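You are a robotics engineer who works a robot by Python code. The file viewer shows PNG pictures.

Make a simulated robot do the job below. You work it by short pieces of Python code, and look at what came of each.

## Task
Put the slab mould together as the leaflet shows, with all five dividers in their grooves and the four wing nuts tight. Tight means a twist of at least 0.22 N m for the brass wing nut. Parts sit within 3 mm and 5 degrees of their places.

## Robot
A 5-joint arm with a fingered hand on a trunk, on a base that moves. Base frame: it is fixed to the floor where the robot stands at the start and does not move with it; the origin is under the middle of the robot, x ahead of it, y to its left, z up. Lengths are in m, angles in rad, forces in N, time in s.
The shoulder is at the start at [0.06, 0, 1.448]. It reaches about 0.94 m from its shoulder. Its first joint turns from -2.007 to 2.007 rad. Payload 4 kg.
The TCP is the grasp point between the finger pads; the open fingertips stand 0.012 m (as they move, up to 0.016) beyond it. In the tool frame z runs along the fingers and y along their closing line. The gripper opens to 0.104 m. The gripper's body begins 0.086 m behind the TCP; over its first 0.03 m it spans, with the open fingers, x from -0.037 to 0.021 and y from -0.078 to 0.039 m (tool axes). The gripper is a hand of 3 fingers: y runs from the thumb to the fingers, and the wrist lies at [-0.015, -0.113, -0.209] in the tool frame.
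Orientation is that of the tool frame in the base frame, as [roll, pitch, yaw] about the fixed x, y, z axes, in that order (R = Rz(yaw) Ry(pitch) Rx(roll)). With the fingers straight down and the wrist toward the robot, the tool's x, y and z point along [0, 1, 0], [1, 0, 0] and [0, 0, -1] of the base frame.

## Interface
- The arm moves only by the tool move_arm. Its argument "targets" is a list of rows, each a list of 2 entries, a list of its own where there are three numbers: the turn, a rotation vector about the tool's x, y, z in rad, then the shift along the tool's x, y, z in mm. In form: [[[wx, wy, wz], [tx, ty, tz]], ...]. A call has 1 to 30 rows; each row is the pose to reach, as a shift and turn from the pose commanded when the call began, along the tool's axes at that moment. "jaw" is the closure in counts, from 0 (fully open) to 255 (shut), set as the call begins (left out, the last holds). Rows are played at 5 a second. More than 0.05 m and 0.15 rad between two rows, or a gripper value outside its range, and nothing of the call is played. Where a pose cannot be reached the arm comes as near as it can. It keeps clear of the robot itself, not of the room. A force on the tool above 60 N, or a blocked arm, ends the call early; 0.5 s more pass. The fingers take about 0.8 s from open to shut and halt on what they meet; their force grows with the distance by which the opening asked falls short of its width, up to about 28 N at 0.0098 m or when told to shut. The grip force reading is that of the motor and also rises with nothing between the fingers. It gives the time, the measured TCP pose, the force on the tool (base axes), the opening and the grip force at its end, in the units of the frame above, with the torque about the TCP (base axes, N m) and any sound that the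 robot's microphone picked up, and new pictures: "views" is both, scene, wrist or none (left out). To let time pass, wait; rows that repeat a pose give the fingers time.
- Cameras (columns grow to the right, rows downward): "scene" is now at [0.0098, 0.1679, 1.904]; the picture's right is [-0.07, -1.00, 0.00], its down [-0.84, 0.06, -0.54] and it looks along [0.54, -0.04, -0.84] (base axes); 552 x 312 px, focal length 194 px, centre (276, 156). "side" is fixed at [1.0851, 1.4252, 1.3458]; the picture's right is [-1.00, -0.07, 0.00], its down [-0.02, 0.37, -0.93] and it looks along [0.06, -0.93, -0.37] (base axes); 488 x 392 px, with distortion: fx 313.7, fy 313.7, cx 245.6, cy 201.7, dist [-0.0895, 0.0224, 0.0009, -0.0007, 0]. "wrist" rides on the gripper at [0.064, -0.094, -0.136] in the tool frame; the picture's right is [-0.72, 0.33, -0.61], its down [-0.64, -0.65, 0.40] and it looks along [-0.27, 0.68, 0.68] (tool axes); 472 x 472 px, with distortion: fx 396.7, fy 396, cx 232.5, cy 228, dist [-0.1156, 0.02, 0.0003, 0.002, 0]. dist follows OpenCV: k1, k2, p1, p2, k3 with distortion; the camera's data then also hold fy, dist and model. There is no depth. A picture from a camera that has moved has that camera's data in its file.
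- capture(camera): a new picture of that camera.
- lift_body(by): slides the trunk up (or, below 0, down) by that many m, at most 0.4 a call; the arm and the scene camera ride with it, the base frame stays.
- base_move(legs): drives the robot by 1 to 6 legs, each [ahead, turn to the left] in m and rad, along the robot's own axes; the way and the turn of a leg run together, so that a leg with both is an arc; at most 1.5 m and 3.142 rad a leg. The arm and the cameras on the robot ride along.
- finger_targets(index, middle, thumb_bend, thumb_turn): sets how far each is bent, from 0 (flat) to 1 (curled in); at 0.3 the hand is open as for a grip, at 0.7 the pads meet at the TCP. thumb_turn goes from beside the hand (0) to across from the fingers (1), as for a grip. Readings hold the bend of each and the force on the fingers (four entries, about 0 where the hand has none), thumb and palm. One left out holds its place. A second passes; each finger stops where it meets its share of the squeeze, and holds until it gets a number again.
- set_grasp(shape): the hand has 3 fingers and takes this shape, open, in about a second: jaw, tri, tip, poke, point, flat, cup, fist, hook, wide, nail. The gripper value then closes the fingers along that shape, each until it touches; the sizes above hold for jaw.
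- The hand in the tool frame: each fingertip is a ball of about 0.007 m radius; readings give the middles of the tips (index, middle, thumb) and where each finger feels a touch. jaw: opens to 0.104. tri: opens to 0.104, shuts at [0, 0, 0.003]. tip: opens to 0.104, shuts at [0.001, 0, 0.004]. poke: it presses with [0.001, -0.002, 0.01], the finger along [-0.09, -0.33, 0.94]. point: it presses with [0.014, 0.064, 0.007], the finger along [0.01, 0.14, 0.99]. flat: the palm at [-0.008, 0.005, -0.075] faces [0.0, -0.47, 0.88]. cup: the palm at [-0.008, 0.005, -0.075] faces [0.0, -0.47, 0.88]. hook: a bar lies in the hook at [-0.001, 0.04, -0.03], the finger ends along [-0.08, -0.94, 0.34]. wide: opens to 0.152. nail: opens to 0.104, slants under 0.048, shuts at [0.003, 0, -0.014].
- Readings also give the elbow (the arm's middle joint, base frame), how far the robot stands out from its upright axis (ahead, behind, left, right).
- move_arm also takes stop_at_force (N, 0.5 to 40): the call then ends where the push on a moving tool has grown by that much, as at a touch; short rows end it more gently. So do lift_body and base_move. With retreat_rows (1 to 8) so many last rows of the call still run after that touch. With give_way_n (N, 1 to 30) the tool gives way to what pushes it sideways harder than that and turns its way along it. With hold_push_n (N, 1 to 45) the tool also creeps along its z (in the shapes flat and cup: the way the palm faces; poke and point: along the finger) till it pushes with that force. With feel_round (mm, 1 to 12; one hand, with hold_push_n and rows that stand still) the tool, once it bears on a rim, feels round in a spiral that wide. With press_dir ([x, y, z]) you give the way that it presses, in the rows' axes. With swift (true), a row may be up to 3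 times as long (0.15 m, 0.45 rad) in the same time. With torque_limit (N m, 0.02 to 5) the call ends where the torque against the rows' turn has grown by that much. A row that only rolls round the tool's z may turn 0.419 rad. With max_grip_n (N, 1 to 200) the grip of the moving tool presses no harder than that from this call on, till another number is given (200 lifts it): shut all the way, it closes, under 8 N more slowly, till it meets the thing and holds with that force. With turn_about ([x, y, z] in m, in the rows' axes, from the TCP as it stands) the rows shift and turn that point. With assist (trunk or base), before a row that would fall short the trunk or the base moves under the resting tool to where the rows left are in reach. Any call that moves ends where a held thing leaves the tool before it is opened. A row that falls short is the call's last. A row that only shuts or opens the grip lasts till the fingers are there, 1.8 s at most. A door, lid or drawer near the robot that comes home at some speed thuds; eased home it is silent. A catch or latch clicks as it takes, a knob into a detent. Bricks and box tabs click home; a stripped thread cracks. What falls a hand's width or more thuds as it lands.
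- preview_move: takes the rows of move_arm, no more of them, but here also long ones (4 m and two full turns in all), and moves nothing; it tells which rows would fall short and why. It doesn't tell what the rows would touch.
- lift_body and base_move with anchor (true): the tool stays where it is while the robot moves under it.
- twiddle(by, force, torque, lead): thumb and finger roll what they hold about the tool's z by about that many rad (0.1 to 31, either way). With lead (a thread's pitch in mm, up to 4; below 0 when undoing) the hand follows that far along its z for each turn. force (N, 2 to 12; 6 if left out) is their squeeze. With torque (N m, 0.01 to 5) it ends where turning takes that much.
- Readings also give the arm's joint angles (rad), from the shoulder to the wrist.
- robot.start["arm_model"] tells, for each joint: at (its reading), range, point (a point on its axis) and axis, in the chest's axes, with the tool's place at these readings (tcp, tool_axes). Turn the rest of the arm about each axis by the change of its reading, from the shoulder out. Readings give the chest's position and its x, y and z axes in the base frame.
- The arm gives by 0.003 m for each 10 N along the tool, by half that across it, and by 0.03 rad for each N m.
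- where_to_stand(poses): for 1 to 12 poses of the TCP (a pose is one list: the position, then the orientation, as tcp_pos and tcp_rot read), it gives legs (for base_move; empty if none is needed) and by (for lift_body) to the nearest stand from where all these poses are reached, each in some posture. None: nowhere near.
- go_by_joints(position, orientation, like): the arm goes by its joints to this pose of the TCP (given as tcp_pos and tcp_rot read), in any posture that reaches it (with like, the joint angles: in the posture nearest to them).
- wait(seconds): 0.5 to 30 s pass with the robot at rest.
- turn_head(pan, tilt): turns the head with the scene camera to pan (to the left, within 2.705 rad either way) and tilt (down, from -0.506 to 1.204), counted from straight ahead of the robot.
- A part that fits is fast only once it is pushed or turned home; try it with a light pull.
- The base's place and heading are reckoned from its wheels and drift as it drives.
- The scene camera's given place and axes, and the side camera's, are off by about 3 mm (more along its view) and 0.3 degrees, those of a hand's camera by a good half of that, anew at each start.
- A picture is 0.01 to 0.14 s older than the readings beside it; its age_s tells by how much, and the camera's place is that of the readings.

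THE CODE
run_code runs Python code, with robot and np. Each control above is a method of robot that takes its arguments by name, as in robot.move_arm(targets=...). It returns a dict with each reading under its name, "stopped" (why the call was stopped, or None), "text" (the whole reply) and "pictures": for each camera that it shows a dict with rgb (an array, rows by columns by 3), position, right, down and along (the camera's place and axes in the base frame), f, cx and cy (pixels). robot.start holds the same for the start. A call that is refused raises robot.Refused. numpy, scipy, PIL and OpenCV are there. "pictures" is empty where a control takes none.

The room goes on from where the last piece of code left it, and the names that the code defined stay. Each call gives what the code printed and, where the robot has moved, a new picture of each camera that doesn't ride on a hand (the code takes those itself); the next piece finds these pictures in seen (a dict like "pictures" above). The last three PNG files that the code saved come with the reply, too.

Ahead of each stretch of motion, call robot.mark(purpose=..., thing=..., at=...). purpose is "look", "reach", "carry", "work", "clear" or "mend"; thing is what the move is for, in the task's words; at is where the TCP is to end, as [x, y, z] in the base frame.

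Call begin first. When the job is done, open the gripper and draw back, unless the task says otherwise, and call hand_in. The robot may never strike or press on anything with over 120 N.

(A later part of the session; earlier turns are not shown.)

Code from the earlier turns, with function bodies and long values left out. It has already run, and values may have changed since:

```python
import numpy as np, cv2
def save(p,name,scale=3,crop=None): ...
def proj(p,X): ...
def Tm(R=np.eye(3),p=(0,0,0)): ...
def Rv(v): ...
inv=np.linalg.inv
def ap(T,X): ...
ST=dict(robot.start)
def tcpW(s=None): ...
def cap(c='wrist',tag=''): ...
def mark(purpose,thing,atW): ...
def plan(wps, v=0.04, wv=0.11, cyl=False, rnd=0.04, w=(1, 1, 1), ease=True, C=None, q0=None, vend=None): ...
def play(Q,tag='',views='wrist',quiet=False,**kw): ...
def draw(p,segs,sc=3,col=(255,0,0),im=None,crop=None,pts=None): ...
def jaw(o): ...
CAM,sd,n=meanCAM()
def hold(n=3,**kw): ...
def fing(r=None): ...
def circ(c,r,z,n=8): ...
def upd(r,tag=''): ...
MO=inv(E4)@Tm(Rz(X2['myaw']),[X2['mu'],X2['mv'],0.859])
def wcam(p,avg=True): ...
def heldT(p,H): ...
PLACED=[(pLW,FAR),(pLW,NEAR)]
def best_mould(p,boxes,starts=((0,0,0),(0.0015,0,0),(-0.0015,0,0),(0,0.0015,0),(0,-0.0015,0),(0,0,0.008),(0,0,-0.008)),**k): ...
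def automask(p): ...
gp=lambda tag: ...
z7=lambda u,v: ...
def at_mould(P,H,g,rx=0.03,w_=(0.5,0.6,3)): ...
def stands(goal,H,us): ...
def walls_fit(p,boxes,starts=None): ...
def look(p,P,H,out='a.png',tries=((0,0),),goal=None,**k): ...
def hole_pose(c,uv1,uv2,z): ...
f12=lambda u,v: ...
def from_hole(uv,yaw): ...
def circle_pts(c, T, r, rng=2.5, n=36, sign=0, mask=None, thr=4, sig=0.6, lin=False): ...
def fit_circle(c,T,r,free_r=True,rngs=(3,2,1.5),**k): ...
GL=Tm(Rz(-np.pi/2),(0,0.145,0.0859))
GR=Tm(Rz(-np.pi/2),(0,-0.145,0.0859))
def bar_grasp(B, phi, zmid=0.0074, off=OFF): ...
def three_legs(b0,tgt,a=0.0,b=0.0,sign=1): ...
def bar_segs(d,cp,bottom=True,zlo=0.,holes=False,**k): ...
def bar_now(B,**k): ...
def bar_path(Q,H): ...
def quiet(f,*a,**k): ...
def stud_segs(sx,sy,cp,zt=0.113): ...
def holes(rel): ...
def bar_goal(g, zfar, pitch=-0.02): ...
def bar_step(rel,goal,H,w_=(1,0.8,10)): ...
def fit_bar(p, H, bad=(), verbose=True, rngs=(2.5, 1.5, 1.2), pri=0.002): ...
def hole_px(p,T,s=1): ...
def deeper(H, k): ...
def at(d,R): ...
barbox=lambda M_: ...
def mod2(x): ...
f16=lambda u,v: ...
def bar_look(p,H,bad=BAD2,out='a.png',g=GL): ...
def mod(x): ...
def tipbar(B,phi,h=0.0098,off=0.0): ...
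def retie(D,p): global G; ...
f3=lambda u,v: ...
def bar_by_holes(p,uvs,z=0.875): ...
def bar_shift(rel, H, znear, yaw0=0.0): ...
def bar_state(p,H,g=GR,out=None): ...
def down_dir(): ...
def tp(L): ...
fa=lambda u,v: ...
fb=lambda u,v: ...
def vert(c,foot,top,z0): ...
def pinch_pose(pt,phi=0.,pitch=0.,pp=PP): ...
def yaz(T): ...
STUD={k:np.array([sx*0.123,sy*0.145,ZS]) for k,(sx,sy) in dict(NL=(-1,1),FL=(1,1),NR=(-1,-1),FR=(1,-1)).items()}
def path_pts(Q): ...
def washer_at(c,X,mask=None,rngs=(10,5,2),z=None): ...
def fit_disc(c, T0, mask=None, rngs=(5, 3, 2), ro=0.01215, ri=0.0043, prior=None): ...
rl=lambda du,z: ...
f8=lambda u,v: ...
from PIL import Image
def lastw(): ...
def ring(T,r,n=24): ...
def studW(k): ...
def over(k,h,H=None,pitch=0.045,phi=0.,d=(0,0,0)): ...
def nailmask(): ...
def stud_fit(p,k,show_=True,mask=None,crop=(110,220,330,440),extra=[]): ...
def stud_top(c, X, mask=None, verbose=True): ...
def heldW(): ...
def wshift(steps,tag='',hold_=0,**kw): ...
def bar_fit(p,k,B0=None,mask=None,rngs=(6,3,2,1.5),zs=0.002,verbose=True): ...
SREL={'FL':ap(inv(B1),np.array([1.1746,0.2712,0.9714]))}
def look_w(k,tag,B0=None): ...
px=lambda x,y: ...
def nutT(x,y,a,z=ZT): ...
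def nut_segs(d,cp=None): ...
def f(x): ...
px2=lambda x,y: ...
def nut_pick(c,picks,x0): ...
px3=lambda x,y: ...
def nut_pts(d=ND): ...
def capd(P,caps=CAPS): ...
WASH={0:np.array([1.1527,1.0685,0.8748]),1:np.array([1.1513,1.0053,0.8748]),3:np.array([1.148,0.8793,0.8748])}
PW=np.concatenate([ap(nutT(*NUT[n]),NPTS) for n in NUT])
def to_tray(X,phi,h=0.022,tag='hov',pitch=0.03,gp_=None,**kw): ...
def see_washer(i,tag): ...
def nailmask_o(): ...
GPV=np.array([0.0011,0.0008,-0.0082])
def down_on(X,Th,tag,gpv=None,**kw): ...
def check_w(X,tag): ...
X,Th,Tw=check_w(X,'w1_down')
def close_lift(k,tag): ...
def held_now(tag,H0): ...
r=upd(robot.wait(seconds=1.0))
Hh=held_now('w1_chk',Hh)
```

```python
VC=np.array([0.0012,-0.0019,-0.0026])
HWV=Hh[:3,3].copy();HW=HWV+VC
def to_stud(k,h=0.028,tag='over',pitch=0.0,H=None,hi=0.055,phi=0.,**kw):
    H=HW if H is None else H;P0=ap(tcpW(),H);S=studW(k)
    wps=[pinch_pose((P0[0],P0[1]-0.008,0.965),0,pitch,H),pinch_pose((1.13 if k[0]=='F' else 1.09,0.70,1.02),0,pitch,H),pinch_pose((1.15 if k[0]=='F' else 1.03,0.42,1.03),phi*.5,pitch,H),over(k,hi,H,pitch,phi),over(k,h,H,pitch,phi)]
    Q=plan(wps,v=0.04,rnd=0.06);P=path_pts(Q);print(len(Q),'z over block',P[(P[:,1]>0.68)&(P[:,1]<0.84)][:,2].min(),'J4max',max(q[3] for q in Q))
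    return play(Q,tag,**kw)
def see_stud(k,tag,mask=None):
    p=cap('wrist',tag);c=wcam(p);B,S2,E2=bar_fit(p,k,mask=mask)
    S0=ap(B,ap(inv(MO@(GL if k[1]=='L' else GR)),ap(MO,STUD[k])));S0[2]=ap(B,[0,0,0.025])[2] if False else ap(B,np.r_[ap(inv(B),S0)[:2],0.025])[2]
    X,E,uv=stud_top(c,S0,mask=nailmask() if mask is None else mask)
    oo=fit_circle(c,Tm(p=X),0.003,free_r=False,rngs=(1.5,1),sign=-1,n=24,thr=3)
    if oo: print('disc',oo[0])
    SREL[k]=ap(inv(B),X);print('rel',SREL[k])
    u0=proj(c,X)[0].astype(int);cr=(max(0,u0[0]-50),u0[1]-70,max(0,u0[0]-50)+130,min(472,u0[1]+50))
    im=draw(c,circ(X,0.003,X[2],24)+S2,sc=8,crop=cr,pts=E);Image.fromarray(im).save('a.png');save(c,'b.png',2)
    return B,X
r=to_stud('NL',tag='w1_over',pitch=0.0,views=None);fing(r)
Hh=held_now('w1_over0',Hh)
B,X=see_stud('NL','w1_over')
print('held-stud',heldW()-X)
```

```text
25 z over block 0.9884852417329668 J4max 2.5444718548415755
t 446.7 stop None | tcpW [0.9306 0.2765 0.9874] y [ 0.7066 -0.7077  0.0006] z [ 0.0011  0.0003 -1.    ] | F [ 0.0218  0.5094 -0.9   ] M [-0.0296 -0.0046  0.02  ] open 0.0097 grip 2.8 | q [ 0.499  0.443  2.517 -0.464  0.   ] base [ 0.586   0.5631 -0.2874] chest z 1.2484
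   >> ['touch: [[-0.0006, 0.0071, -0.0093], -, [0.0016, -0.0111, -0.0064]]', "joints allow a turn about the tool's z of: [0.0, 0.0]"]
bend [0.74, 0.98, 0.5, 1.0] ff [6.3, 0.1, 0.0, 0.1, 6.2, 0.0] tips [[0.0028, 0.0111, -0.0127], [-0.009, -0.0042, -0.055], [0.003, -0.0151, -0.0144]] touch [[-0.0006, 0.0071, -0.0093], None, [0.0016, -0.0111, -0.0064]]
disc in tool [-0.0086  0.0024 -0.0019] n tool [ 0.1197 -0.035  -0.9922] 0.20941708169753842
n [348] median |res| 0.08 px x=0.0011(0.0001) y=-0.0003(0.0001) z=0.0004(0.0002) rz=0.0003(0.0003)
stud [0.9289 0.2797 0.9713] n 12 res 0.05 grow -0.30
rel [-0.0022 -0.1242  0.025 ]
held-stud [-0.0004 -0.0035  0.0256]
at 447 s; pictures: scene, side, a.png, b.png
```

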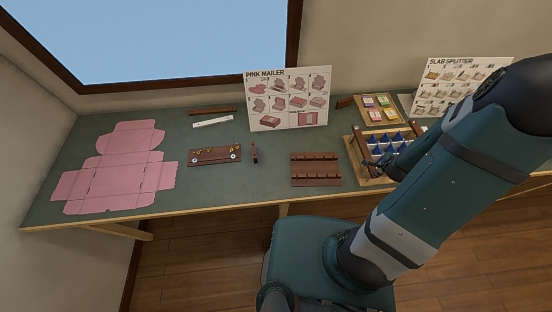

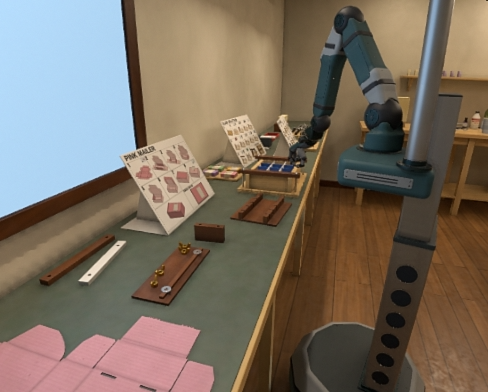

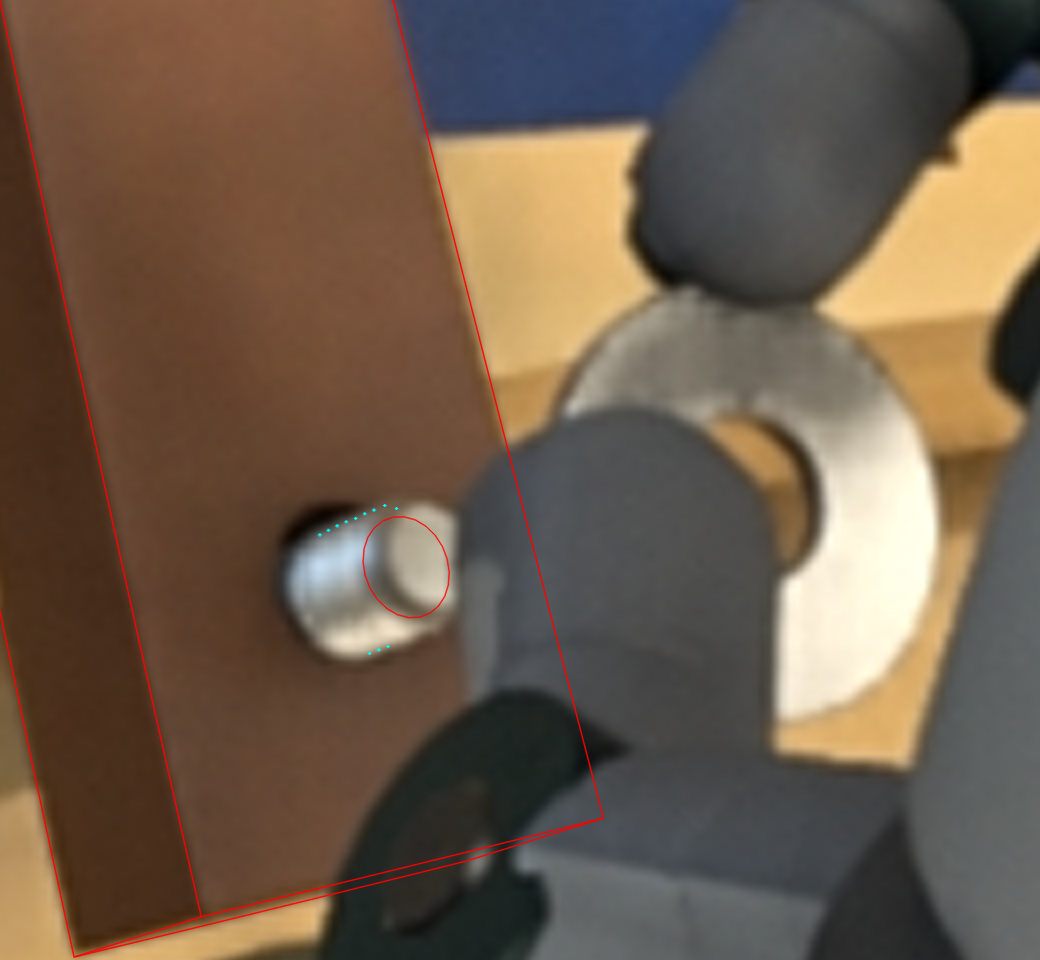

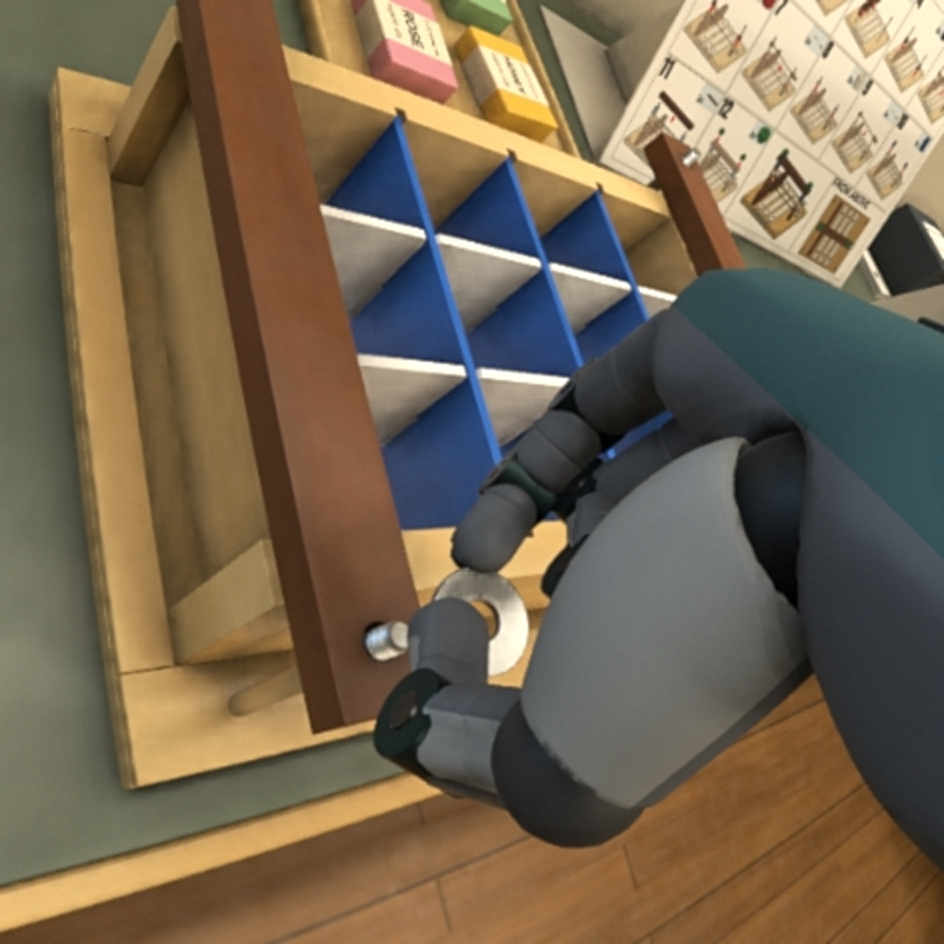

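```python
p=gp('w1_over');c=wcam(p);Th=heldT(p,np.eye(4))
def thumbmask(pts):
    m=np.zeros((472,472),np.uint8)
    for P_ in pts: cv2.fillPoly(m,[np.array(P_,np.int32)],1)
    return m>0
FM=thumbmask([[(203,312),(210,302),(222,297),(234,300),(243,309),(246,322),(246,345),(300,420),(180,400),(186,345),(203,335)],[(224,270),(228,283),(238,288),(250,288),(262,270),(245,240)],[(268,295),(262,345),(330,400),(400,200),(300,250)]])
res_=[]
for z0 in(-0.008,-0.004):
  for rx in(-.15,.15):
    for ry in(-.2,0,.2):
        T0_=Th@Tm(Rv([np.pi,0,0])@Rv([rx,ry,0]),[-0.007,0.0,z0]);Tw,res,Es=fit_disc(c,T0_,mask=FM,rngs=(7,4,2,1.5));Hn=inv(Th)@Tw;res_.append((res,Hn,[len(E) for E in Es],Es))
res_.sort(key=lambda a:a[0])
for a in res_[:6]: print(round(a[0],3),a[1][:3,3],a[1][:3,2],a[2])
Tw=Th@res_[0][1]
oo=None
for dx in(0,.001,.002):
    o_=fit_circle(c,Tm(p=studW('NL')+[0.0005,-dx+0.001,0.0004]),0.003,free_r=False,rngs=(2,1.5,1),sign=-1,n=24,thr=3,mask=FM)
    if o_: print(o_[:3],len(o_[3]));oo=o_
im=draw(c,ring(Tw,0.0121)+ring(Tw,0.0043)+circ(oo[0],0.003,oo[0][2],24),sc=10,crop=(175,270,275,345),pts=np.concatenate([E[:,:2] for E in res_[0][3]]));Image.fromarray(im).save('a.png')
print(ap(inv(B),oo[0]))
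```

```text
0.123 [-0.0078  0.0006 -0.0039] [ 0.0451 -0.0958 -0.9944] [28, 13]
0.124 [-0.0078  0.0006 -0.0039] [ 0.0452 -0.0958 -0.9944] [28, 13]
0.125 [-0.0077  0.0005 -0.004 ] [ 0.044  -0.0974 -0.9943] [28, 14]
0.125 [-0.0078  0.0006 -0.0039] [ 0.0453 -0.0958 -0.9944] [28, 13]
0.127 [-0.0077  0.0006 -0.004 ] [ 0.0442 -0.0971 -0.9943] [28, 14]
0.128 [-0.0077  0.0005 -0.0041] [ 0.0435 -0.0979 -0.9942] [28, 14]
(array([0.9293, 0.2777, 0.9714]), 0.003, np.float64(6.634413798520993e-05)) 15
(array([0.9293, 0.2777, 0.9714]), 0.003, np.float64(6.632221756365693e-05)) 15
(array([0.9293, 0.2777, 0.9714]), 0.003, np.float64(6.632009206256539e-05)) 15
[-0.0001 -0.1238  0.0251]
at 447 s; pictures: a.png
```

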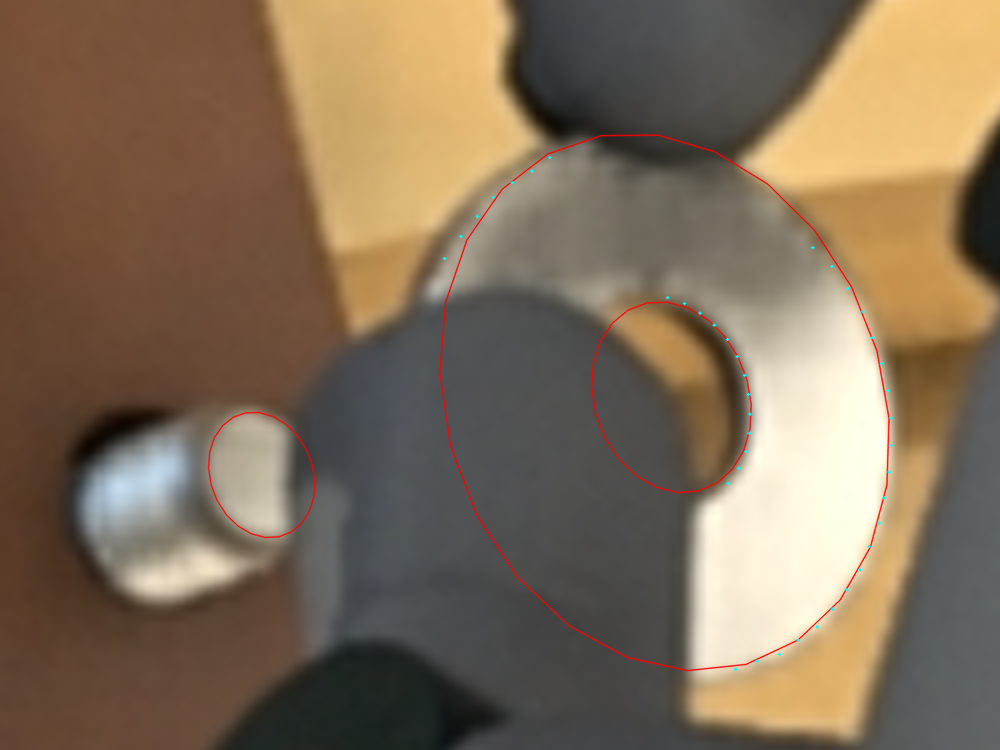

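```python
SREL['NL']=ap(inv(B),oo[0]);HW=np.array([-0.0063,-0.002,-0.0076])
d=oo[0]+[0,0,0.004]-ap(Th,HW);print(d)
r=wshift([(d*[0.7,0.7,0.45],1),(d*[1,1,0.82],1),(d,1)],'w1_low',views=None,max_grip_n=3);fing(r)
p=cap('wrist','w1_low');c=wcam(p);Th=heldT(p,np.eye(4))
save(c,'b.png',8,crop=(170,250,290,360))
```

```text
[ 0.0037  0.0045 -0.0206]
t 447.6 stop None | tcpW [0.9341 0.2807 0.9669] y [ 0.7101 -0.7041  0.0006] z [ 0.0046  0.0038 -1.    ] | F [0.1732 0.8367 0.9   ] M [ 0.0046 -0.0296  0.02  ] open 0.0097 grip 2.8 | q [ 0.485  0.52   2.506 -0.531  0.01 ] base [ 0.586   0.5631 -0.2874] chest z 1.2484
   >> ['touch: [[-0.0007, 0.0067, -0.0083], -, [0.0024, -0.0116, -0.0072]]', "joints allow a turn about the tool's z of: [0.0, 0.0]"]
bend [0.74, 0.97, 0.5, 1.0] ff [6.1, 0.1, 0.1, 0.0, 6.1, 0.0] tips [[0.0028, 0.0111, -0.0127], [-0.0084, -0.0025, -0.0542], [0.003, -0.0151, -0.0144]] touch [[-0.0007, 0.0067, -0.0083], None, [0.0024, -0.0116, -0.0072]]
at 448 s; pictures: scene, side, b.png
```

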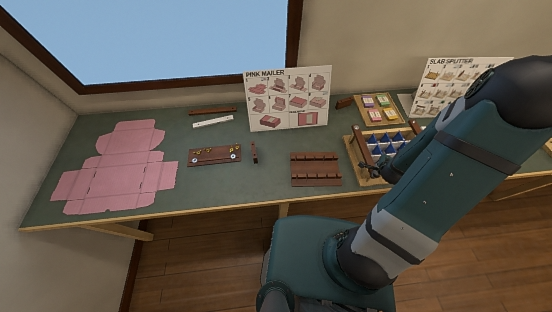

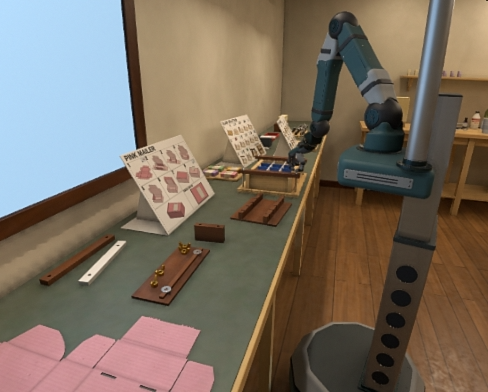

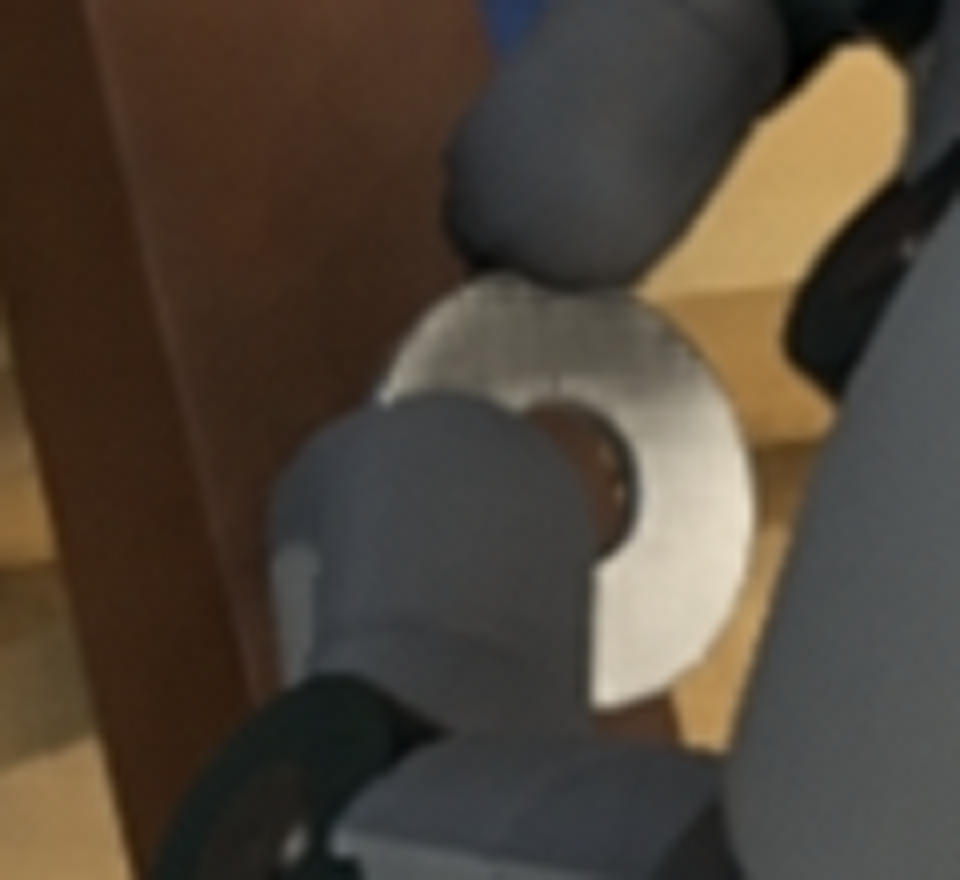

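```python
B2,S2,E2=bar_fit(p,'NL',B);Sx=ap(B2,SREL['NL'])
Tw,res,Es=fit_disc(c,Th@res_[0][1],mask=FM,rngs=(3,2,1.5));Hn=inv(Th)@Tw;print(Hn[:3,3],Hn[:3,2],res)
camt=CAM[:3,3]
def on_y(Hv,y): return camt+(Hv-camt)*(y-camt[1])/(Hv[1]-camt[1])
tips=np.array(ST['fingertips']);HW=on_y(Hn[:3,3],-0.002);print(HW,camt)
print('held-stud',ap(Th,HW)-Sx)
im=draw(c,ring(Tw,0.0121)+ring(Tw,0.0043),sc=8,col=(0,255,0));im=draw(c,circ(Sx,0.003,Sx[2],24)+S2,sc=8,im=im,crop=(150,250,290,380));Image.fromarray(im).save('a.png')
```

```text
n [311] median |res| 0.06 px x=-0.0000(0.0030) y=-0.0001(0.0002) z=-0.0013(0.0002) rz=-0.0007(0.0003)
[-0.0069 -0.0003 -0.0051] [ 0.065  -0.0748 -0.9951] 0.16432262644159623
[-0.0056 -0.002  -0.0074] [ 0.0655 -0.097  -0.1352]
held-stud [-0.0005  0.0008  0.0045]
at 448 s; pictures: a.png
```

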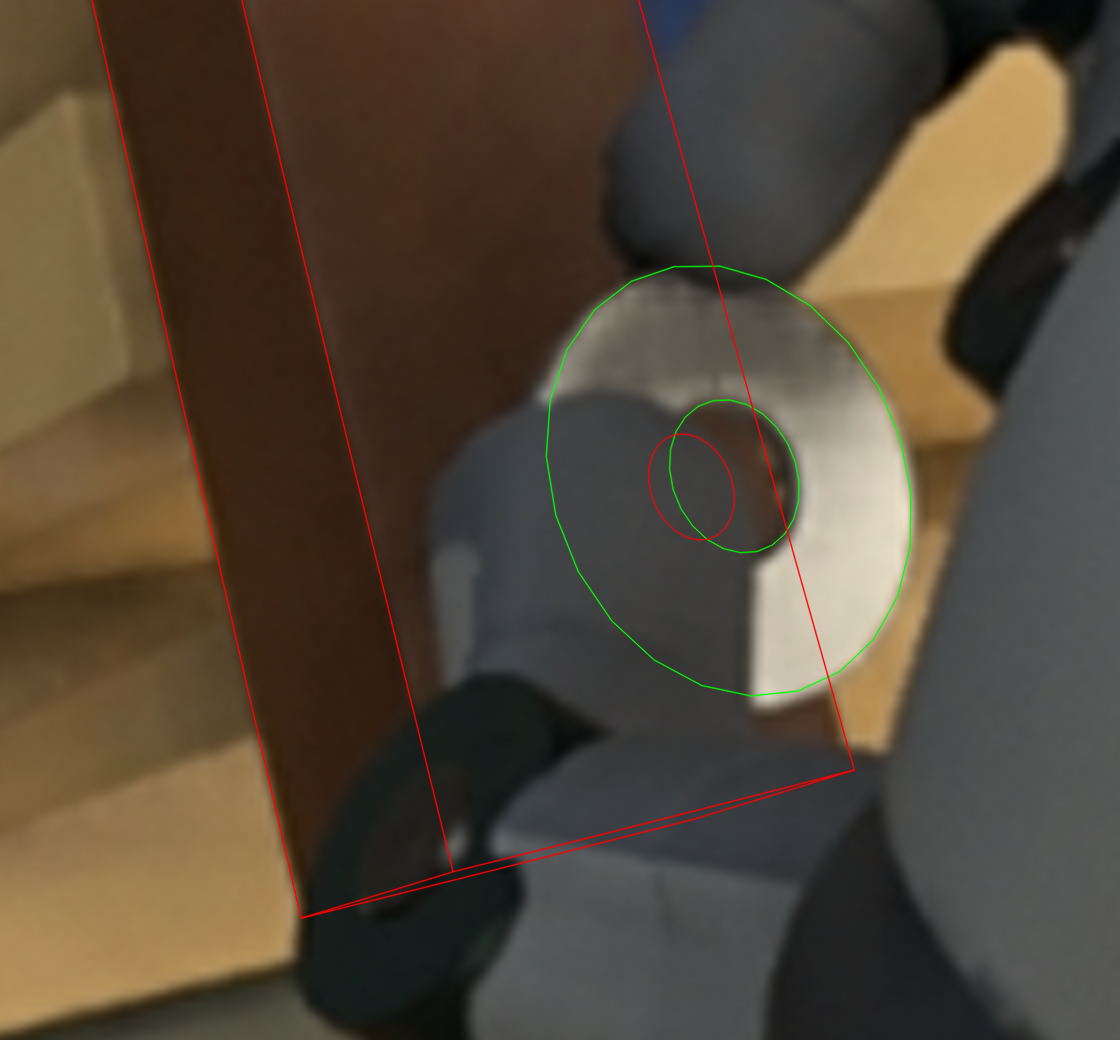

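```python
_automask=automask
def automask(p):
    if p['st'].get('shape')=='nail': return nailmask()|FM|thumbmask([[(235,270),(270,290),(270,345),(235,345)]])
    return _automask(p)
def mould_pose(p,starts=((0,0,0),(0.0015,0,0),(-0.0015,0,0))):
    M1,it,Es=best_mould(p,[P.box(MO@T,0.0015) for P,T in PLACED[4:]],starts=starts,placed=PLACED[:4]);return M1,it,Es
M1,_,_=mould_pose(gp('w1_over'));M2,it,Es=mould_pose(p)
Sm=ap(inv(M1),oo[0]);print('stud in mould',Sm,'now',ap(M2,Sm),'held-stud',ap(Th,HW)-ap(M2,Sm))
im=draw(c,[s for a in it for s in a[1]],sc=2,pts=np.concatenate([np.array(E)[:,:2] for E in Es if len(E)]) if False else None);Image.fromarray(im).save('a.png')
```

```text
mould: n [274, 131, 28, 0, 0] score 340 med 0.14 moved [ 0.0014 -0.0001  0.0001] [ 0.0011 -0.0102  0.0007]
mould: n [290, 124, 22, 0, 0] score 350 med 0.13 moved [ 0.0013 -0.0004 -0.0015] [ 0.0013 -0.012   0.0016]
stud in mould [-0.1229  0.1452  0.1134] now [0.9289 0.2773 0.9697] held-stud [-0.0001  0.0011  0.0049]
at 448 s; pictures: a.png
```

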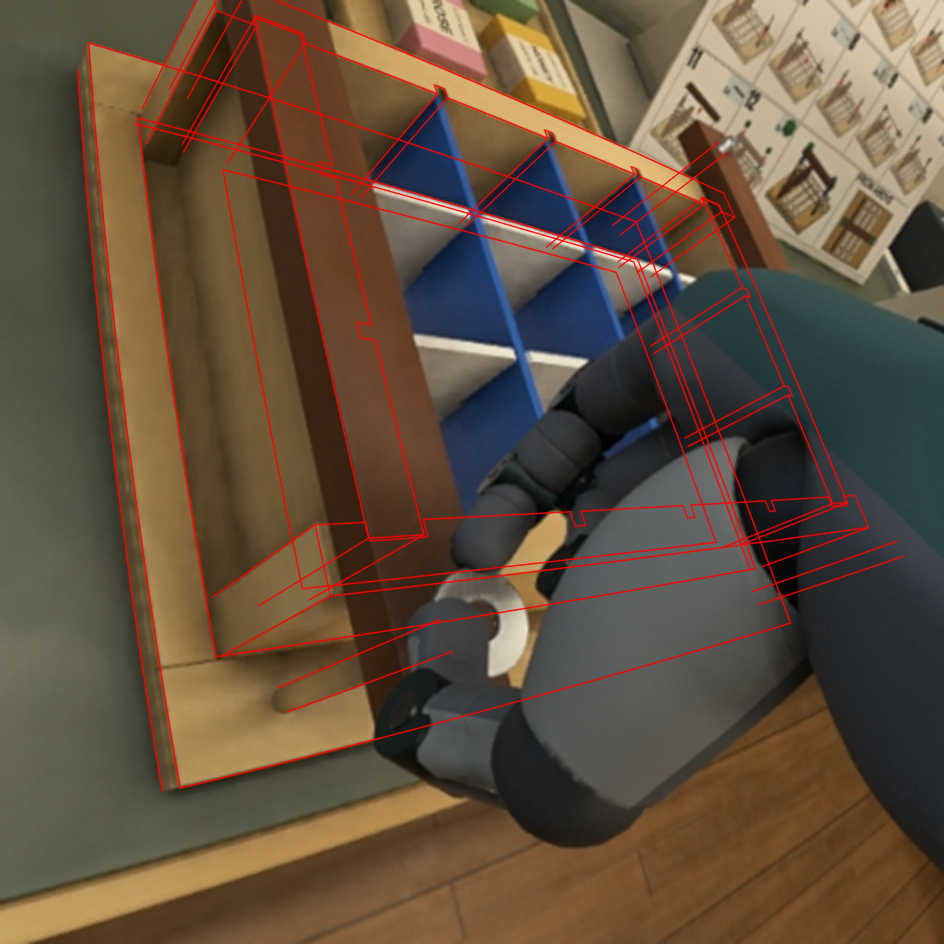

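```python
r=wshift([((0.0002,-0.0015,-0.0015),1),((0.0002,-0.0015,-0.0115),4)],'w1_on',hold_=1,stop_at_force=3,views=None);fing(r)
p=cap('wrist','w1_on');c=wcam(p);Th=heldT(p,np.eye(4))
M2,it,Es=mould_pose(p);Sx=ap(M2,Sm)
Tw,res,Es=fit_disc(c,Th@Hn,mask=FM,rngs=(3,2,1.5));Hn=inv(Th)@Tw;print(Hn[:3,3],Hn[:3,2],res)
HW=on_y(Hn[:3,3],-0.0024);print('held-stud',ap(Th,HW)-Sx)
im=draw(c,circ(Sx,0.003,Sx[2],24),sc=8,crop=(170,250,290,360));Image.fromarray(im).save('a.png')
```

```text
t 449.4 stop stopped in row 6: the force on the tool changed by as much as was asked; the commanded pose now lies on the row's line, as far along as the tool got | tcpW [0.9348 0.281  0.9573] y [ 0.7101 -0.7041  0.0006] z [ 0.0046  0.0038 -1.    ] | F [1.0715 0.2682 1.2   ] M [-0.0213  0.0068  0.02  ] open 0.0097 grip 3.0 | q [ 0.487  0.56   2.494 -0.56   0.01 ] base [ 0.586   0.5631 -0.2874] chest z 1.2484
   >> ['touch: [[0.0005, 0.0066, -0.0089], -, [0.0015, -0.0113, -0.0073]]', "joints allow a turn about the tool's z of: [0.0, 0.0]", "stopped in row 6: the force on the tool changed by as much as was asked; the commanded pose now lies on the row's line, as far along as the tool got"]
bend [0.74, 0.97, 0.5, 1.0] ff [6.5, 0.0, 0.0, 0.0, 6.0, 0.0] tips [[0.0028, 0.0111, -0.0127], [-0.0084, -0.0025, -0.0542], [0.0013, -0.0143, -0.0145]] touch [[0.0005, 0.0066, -0.0089], None, [0.0015, -0.0113, -0.0073]]
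mould: n [293, 118, 29, 0, 0] score 357 med 0.13 moved [ 0.0016 -0.0001  0.0004] [ 0.0014 -0.012   0.0016]
[-0.0071 -0.0011 -0.0064] [ 0.1371 -0.0708 -0.988 ] 0.0949428087492609
held-stud [-0.0003  0.0004 -0.0058]
at 449 s; pictures: scene, side, a.png
```

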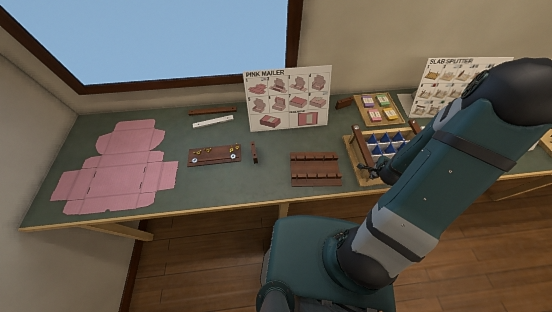

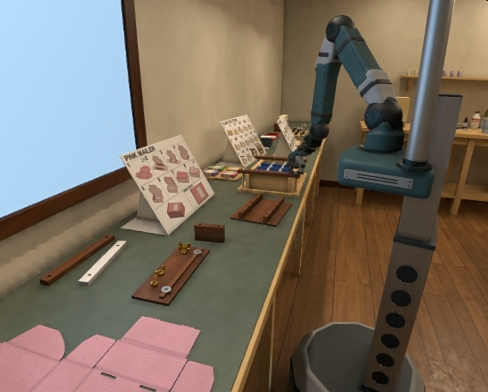

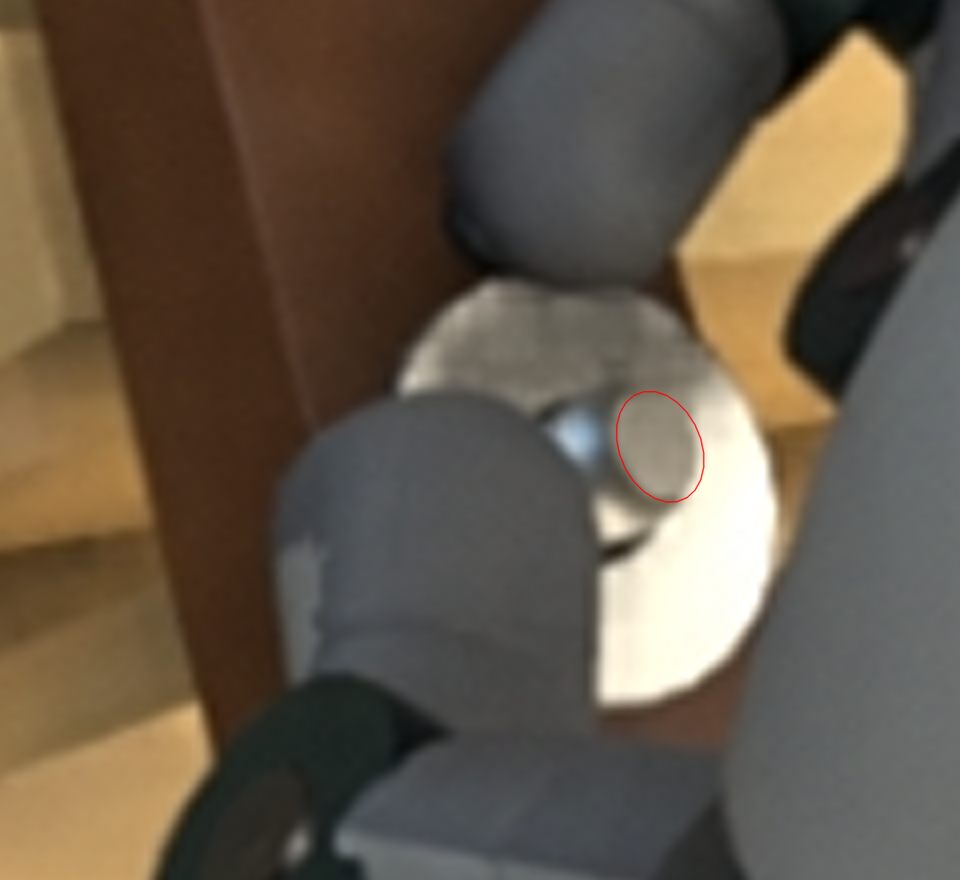

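```python
def release_w(k,tag,Sm=None):
    mark('clear','washer',tcpW()[:3,3]+[0,0,0.035])
    r=wshift([((0,0,0.0),3),((0,0,0.004),1),((0,0,0.015),1),((0,0,0.028),1),((0,0,0.035),1)],tag,jaw=jaw(0.027),views=None,max_grip_n=5);fing(r)
    p=cap('wrist',tag);c=wcam(p)
    B,S2,E2=bar_fit(p,k);Sx=ap(B,SREL[k])
    Tw,res,Es=fit_disc(c,Tm(p=Sx-[0,0,0.008]),mask=nailmask_o(),rngs=(3,2,1.5),ro=0.012);print('washer-stud',Tw[:3,3]-Sx,'normal',Tw[:3,2],res)
    u0=proj(c,Sx)[0].astype(int);cr=(u0[0]-50,u0[1]-45,u0[0]+40,u0[1]+45)
    im=draw(c,ring(Tm(p=Sx-[0,0,0.008]),0.012)+circ(Sx,0.003,Sx[2],24),sc=10,crop=cr);Image.fromarray(im).save('a.png');save(c,'b.png',10,crop=cr)
release_w('NL','w1_off')
```

```text
t 451.9 stop None | tcpW [0.9357 0.2791 0.9917] y [ 0.7094 -0.7048  0.0016] z [ 0.0061  0.0038 -1.    ] | F [ 0.6082 -0.0064 -0.2   ] M [0.0198 0.0031 0.    ] open 0.0276 grip 0.1 | q [ 0.487  0.431  2.517 -0.454  0.009] base [ 0.586   0.5631 -0.2874] chest z 1.2484
   >> ["joints allow a turn about the tool's z of: [0.0, 0.0]"]
bend [0.71, 0.93, 0.5, 1.0] ff [0.1, 0.0, 0.0, 0.0, 0.1, 0.0] tips [[0.0026, 0.0207, -0.0138], [-0.009, -0.0039, -0.0469], [0.0017, -0.0224, -0.0153]] touch None
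n [345] median |res| 0.08 px x=-0.0000(0.0001) y=-0.0004(0.0001) z=0.0005(0.0002) rz=-0.0005(0.0003)
washer-stud [ 0.0031 -0.008  -0.0191] normal [-0.0817  0.0581  0.995 ] 0.14975004984734386
at 452 s; pictures: scene, side, a.png, b.png
```

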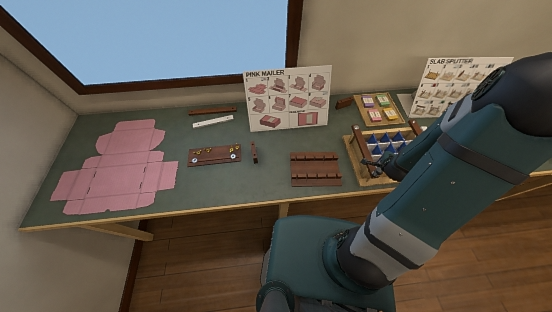

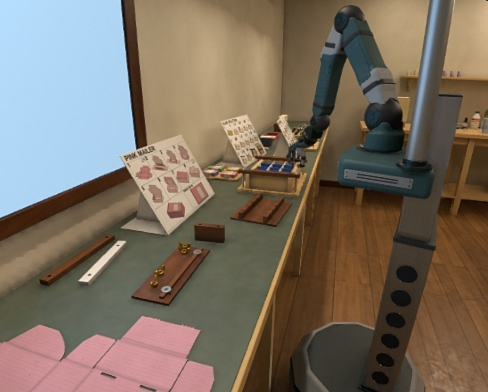

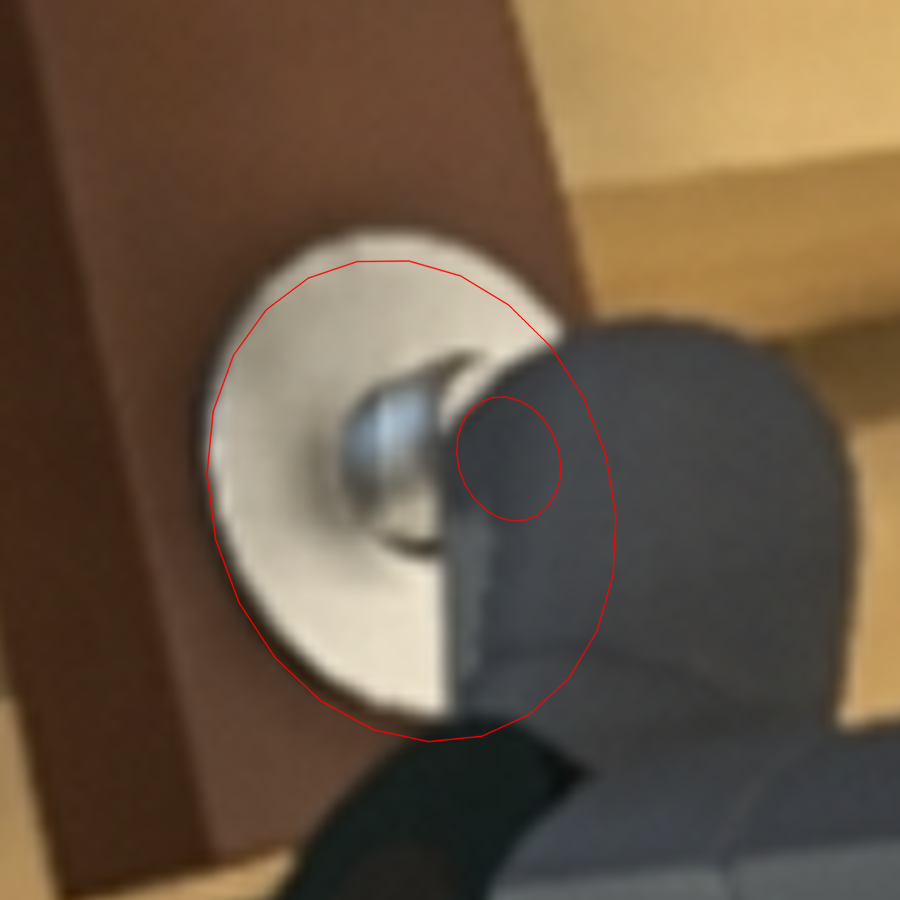

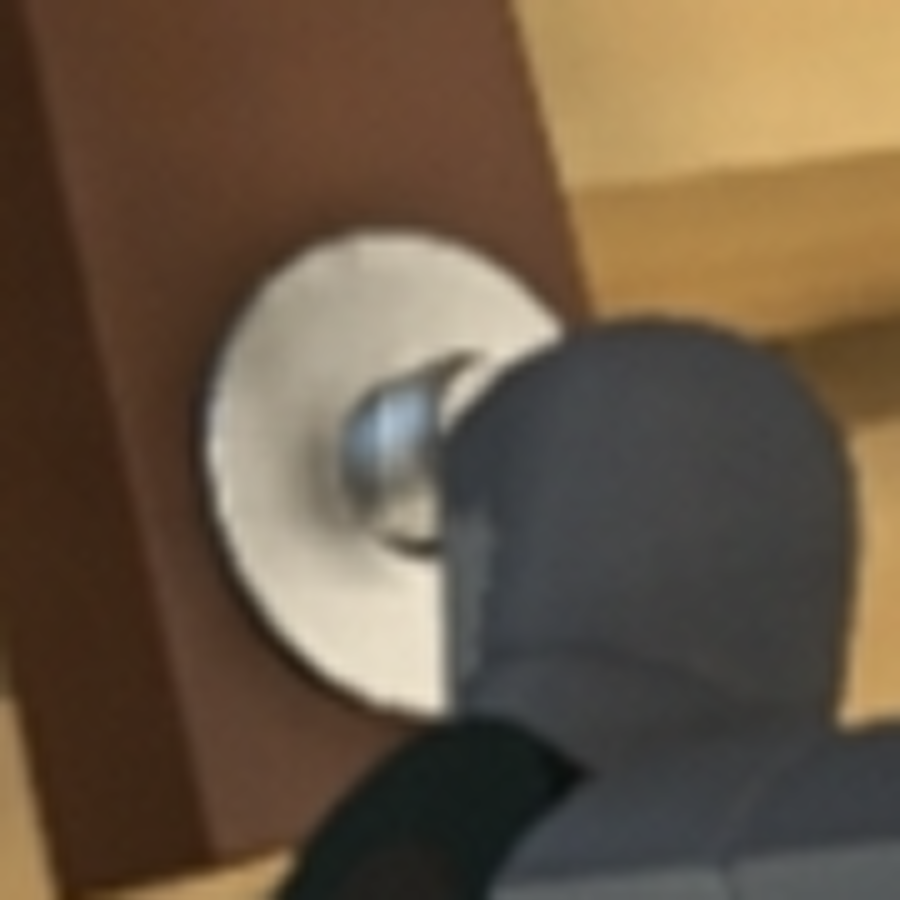

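```python
WASH[0]=np.array([1.1490,1.0665,0.8748]);WASH[3]=np.array([1.146,0.878,0.8748])
GPV=np.array([0.0020,0.0004,-0.0066])
for phi in(-0.05,-0.08,-0.12):
    T=pinch_pose(np.array([1.1527,1.0685,0.8748]),phi,0.045,GPV);print(phi,yaz(T),np.round(capd(ap(inv(T),PW))*1000,1))
def to_tray(X,phi,h=0.022,tag='hov',pitch=0.045,gp_=None,**kw):
    gp_=GPV if gp_ is None else gp_
    T0=tcpW();P0=ap(T0,gp_);near=P0[0]<1.0
    wps=[pinch_pose((P0[0]+(0.03 if near else 0),P0[1]+0.03,1.025),0,pitch*.5,gp_),pinch_pose((1.03 if near else 1.13,0.45,1.03),0,pitch,gp_),pinch_pose((X[0]-0.02,0.75,1.0),phi*0.6,pitch,gp_),pinch_pose(X+[0,0,h+0.05],phi,pitch,gp_),pinch_pose(X+[0,0,h],phi,pitch,gp_)]
    Q=plan(wps,v=0.04,rnd=0.06);P=path_pts(Q);print(len(Q),'z over block',P[(P[:,1]>0.68)&(P[:,1]<0.84)][:,2].min())
    return play(Q,tag,**kw)
mark('reach','washer',pinch_pose(WASH[0],-0.07,0.045,GPV)[:3,3])
r=to_tray(WASH[0],-0.07,tag='w0_hov',views=None)
X,Th=see_washer(0,'w0_hov')
```

```text
-0.05 0.8419411185786577 [18.8 20.8 32.3  8.1 38.3 51.8]
-0.08 0.8813106569419469 [19.8 22.3 34.1  9.5 37.8 51.2]
-0.12 0.9332728678038476 [21.2 24.4 36.4 11.4 37.2 50.3]
26 z over block 0.982446668704668
t 457.3 stop None | tcpW [1.1496 1.0671 0.8918] y [0.6441 0.7635 0.0465] z [ 0.0819 -0.0084 -0.9966] | F [ 0.3516 -0.9573 -0.4   ] M [ 0.0031 -0.0198  0.01  ] open 0.0276 grip 0.1 | q [-1.072  1.234  1.141  0.073 -0.106] base [ 0.586   0.5631 -0.2874] chest z 1.2484
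   >> ["joints allow a turn about the tool's z of: [0.0, 0.0]"]
washer [1.1483 1.0637 0.8748] r 0.0122441821876604 res 4.92048531550238e-05 in tool [ 0.0005 -0.0045  0.0173]
at 457 s; pictures: scene, side, a.png
```

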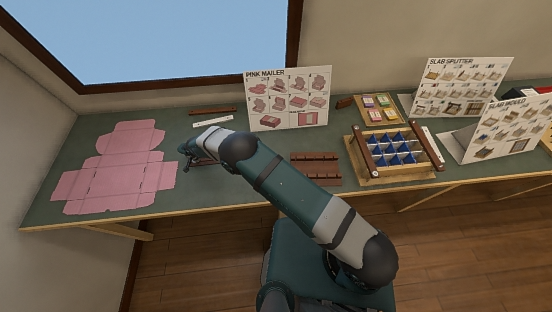

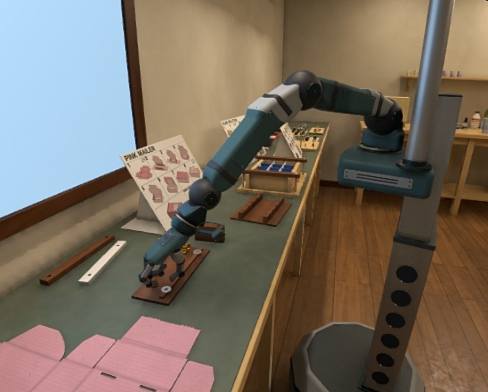

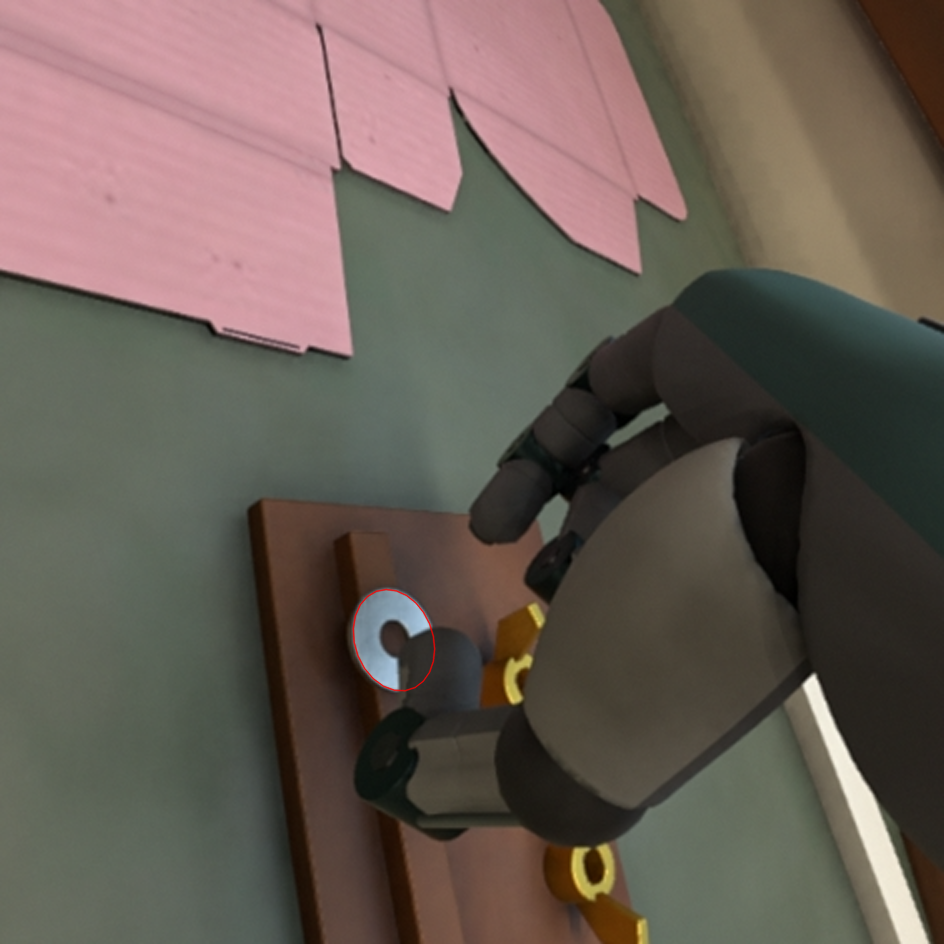

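```python
c=wcam(lastw());Xc=c['position']+(X-c['position'])*(0.01220/0.012244)
r=down_on(Xc,Th,'w0_down')
X,Th,Tw=check_w(X,'w0_down')
```

```text
d [-0.0005 -0.005  -0.0234]
t 458.4 stop None | tcpW [1.1484 1.0623 0.8682] y [0.6449 0.763  0.0445] z [ 0.0836 -0.0126 -0.9964] | F [ 0.2284 -0.1668 -0.7   ] M [-0.025  -0.0343  0.04  ] open 0.0276 grip 0.1 | q [-1.068  1.279  1.126  0.045 -0.11 ] base [ 0.586   0.5631 -0.2874] chest z 1.2484
   >> ["joints allow a turn about the tool's z of: [0.0, 0.0]"]
bend [0.71, 0.93, 0.5, 1.0] ff [0.1, 0.0, 0.0, 0.0, 0.1, 0.1] tips [[0.0026, 0.0207, -0.0138], [-0.009, -0.0039, -0.0469], [0.0017, -0.0224, -0.0153]] touch None
washer [1.1476 1.0648 0.8748] r 0.012195524738879757 in tool [ 0.0018  0.0011 -0.0062]
disc in tool [ 0.0017  0.0014 -0.0059] n [-0.0103 -0.0074  0.9999] 0.10973387324572648
at 458 s; pictures: scene, side, a.png
```

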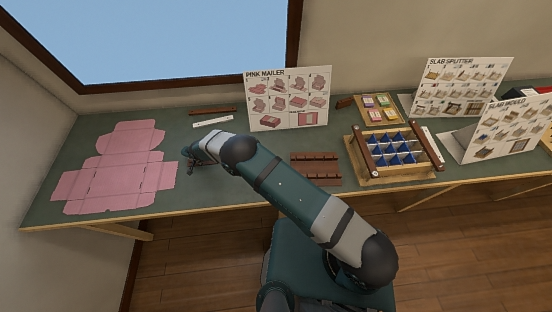

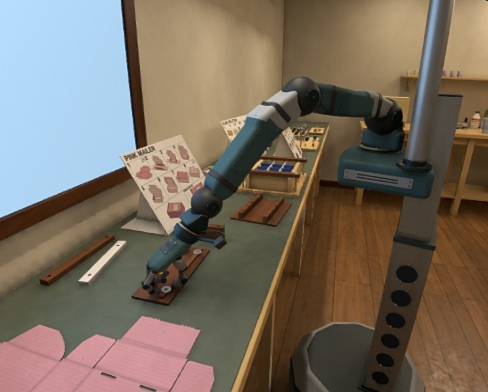

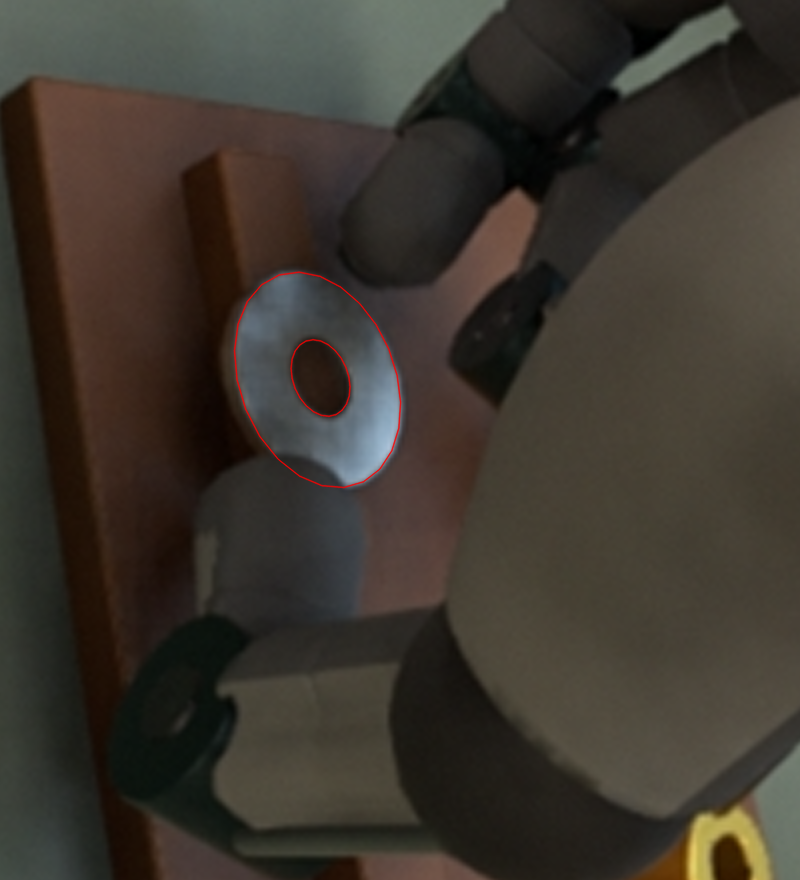

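```python
r=hold(5,tag='w0_grip',jaw=255,max_grip_n=5,views=None);fing(r)
Hh=held_now('w0_grip',inv(Th)@Tw)
```

```text
t 459.9 stop None | tcpW [1.1484 1.0619 0.8687] y [0.648  0.7602 0.0465] z [ 0.0811 -0.0082 -0.9967] | F [0.5158 0.5864 1.2   ] M [ 0.0281  0.0145 -0.09  ] open 0.019 grip 5.5 | q [-1.068  1.278  1.127  0.044 -0.108] base [ 0.586   0.5631 -0.2874] chest z 1.2484
   >> ['mean force: [0.03, 0.25, 0.37]', 'touch: [[0.0064, 0.0128, -0.0072], -, [0.0011, -0.0126, -0.0073]]', "joints allow a turn about the tool's z of: [0.0, 0.0]"]
bend [0.72, 0.99, 0.5, 1.0] ff [5.3, 0.0, 0.0, 0.0, 5.1, 0.0] tips [[0.0032, 0.017, -0.0121], [-0.0091, -0.0031, -0.0564], [0.004, -0.019, -0.0154]] touch [[0.0064, 0.0128, -0.0072], None, [0.0011, -0.0126, -0.0073]]
disc in tool [ 0.0022  0.0003 -0.006 ] n tool [-0.0685  0.0309 -0.9972] 0.11707016927238467
at 460 s; pictures: scene, side, a.png
```

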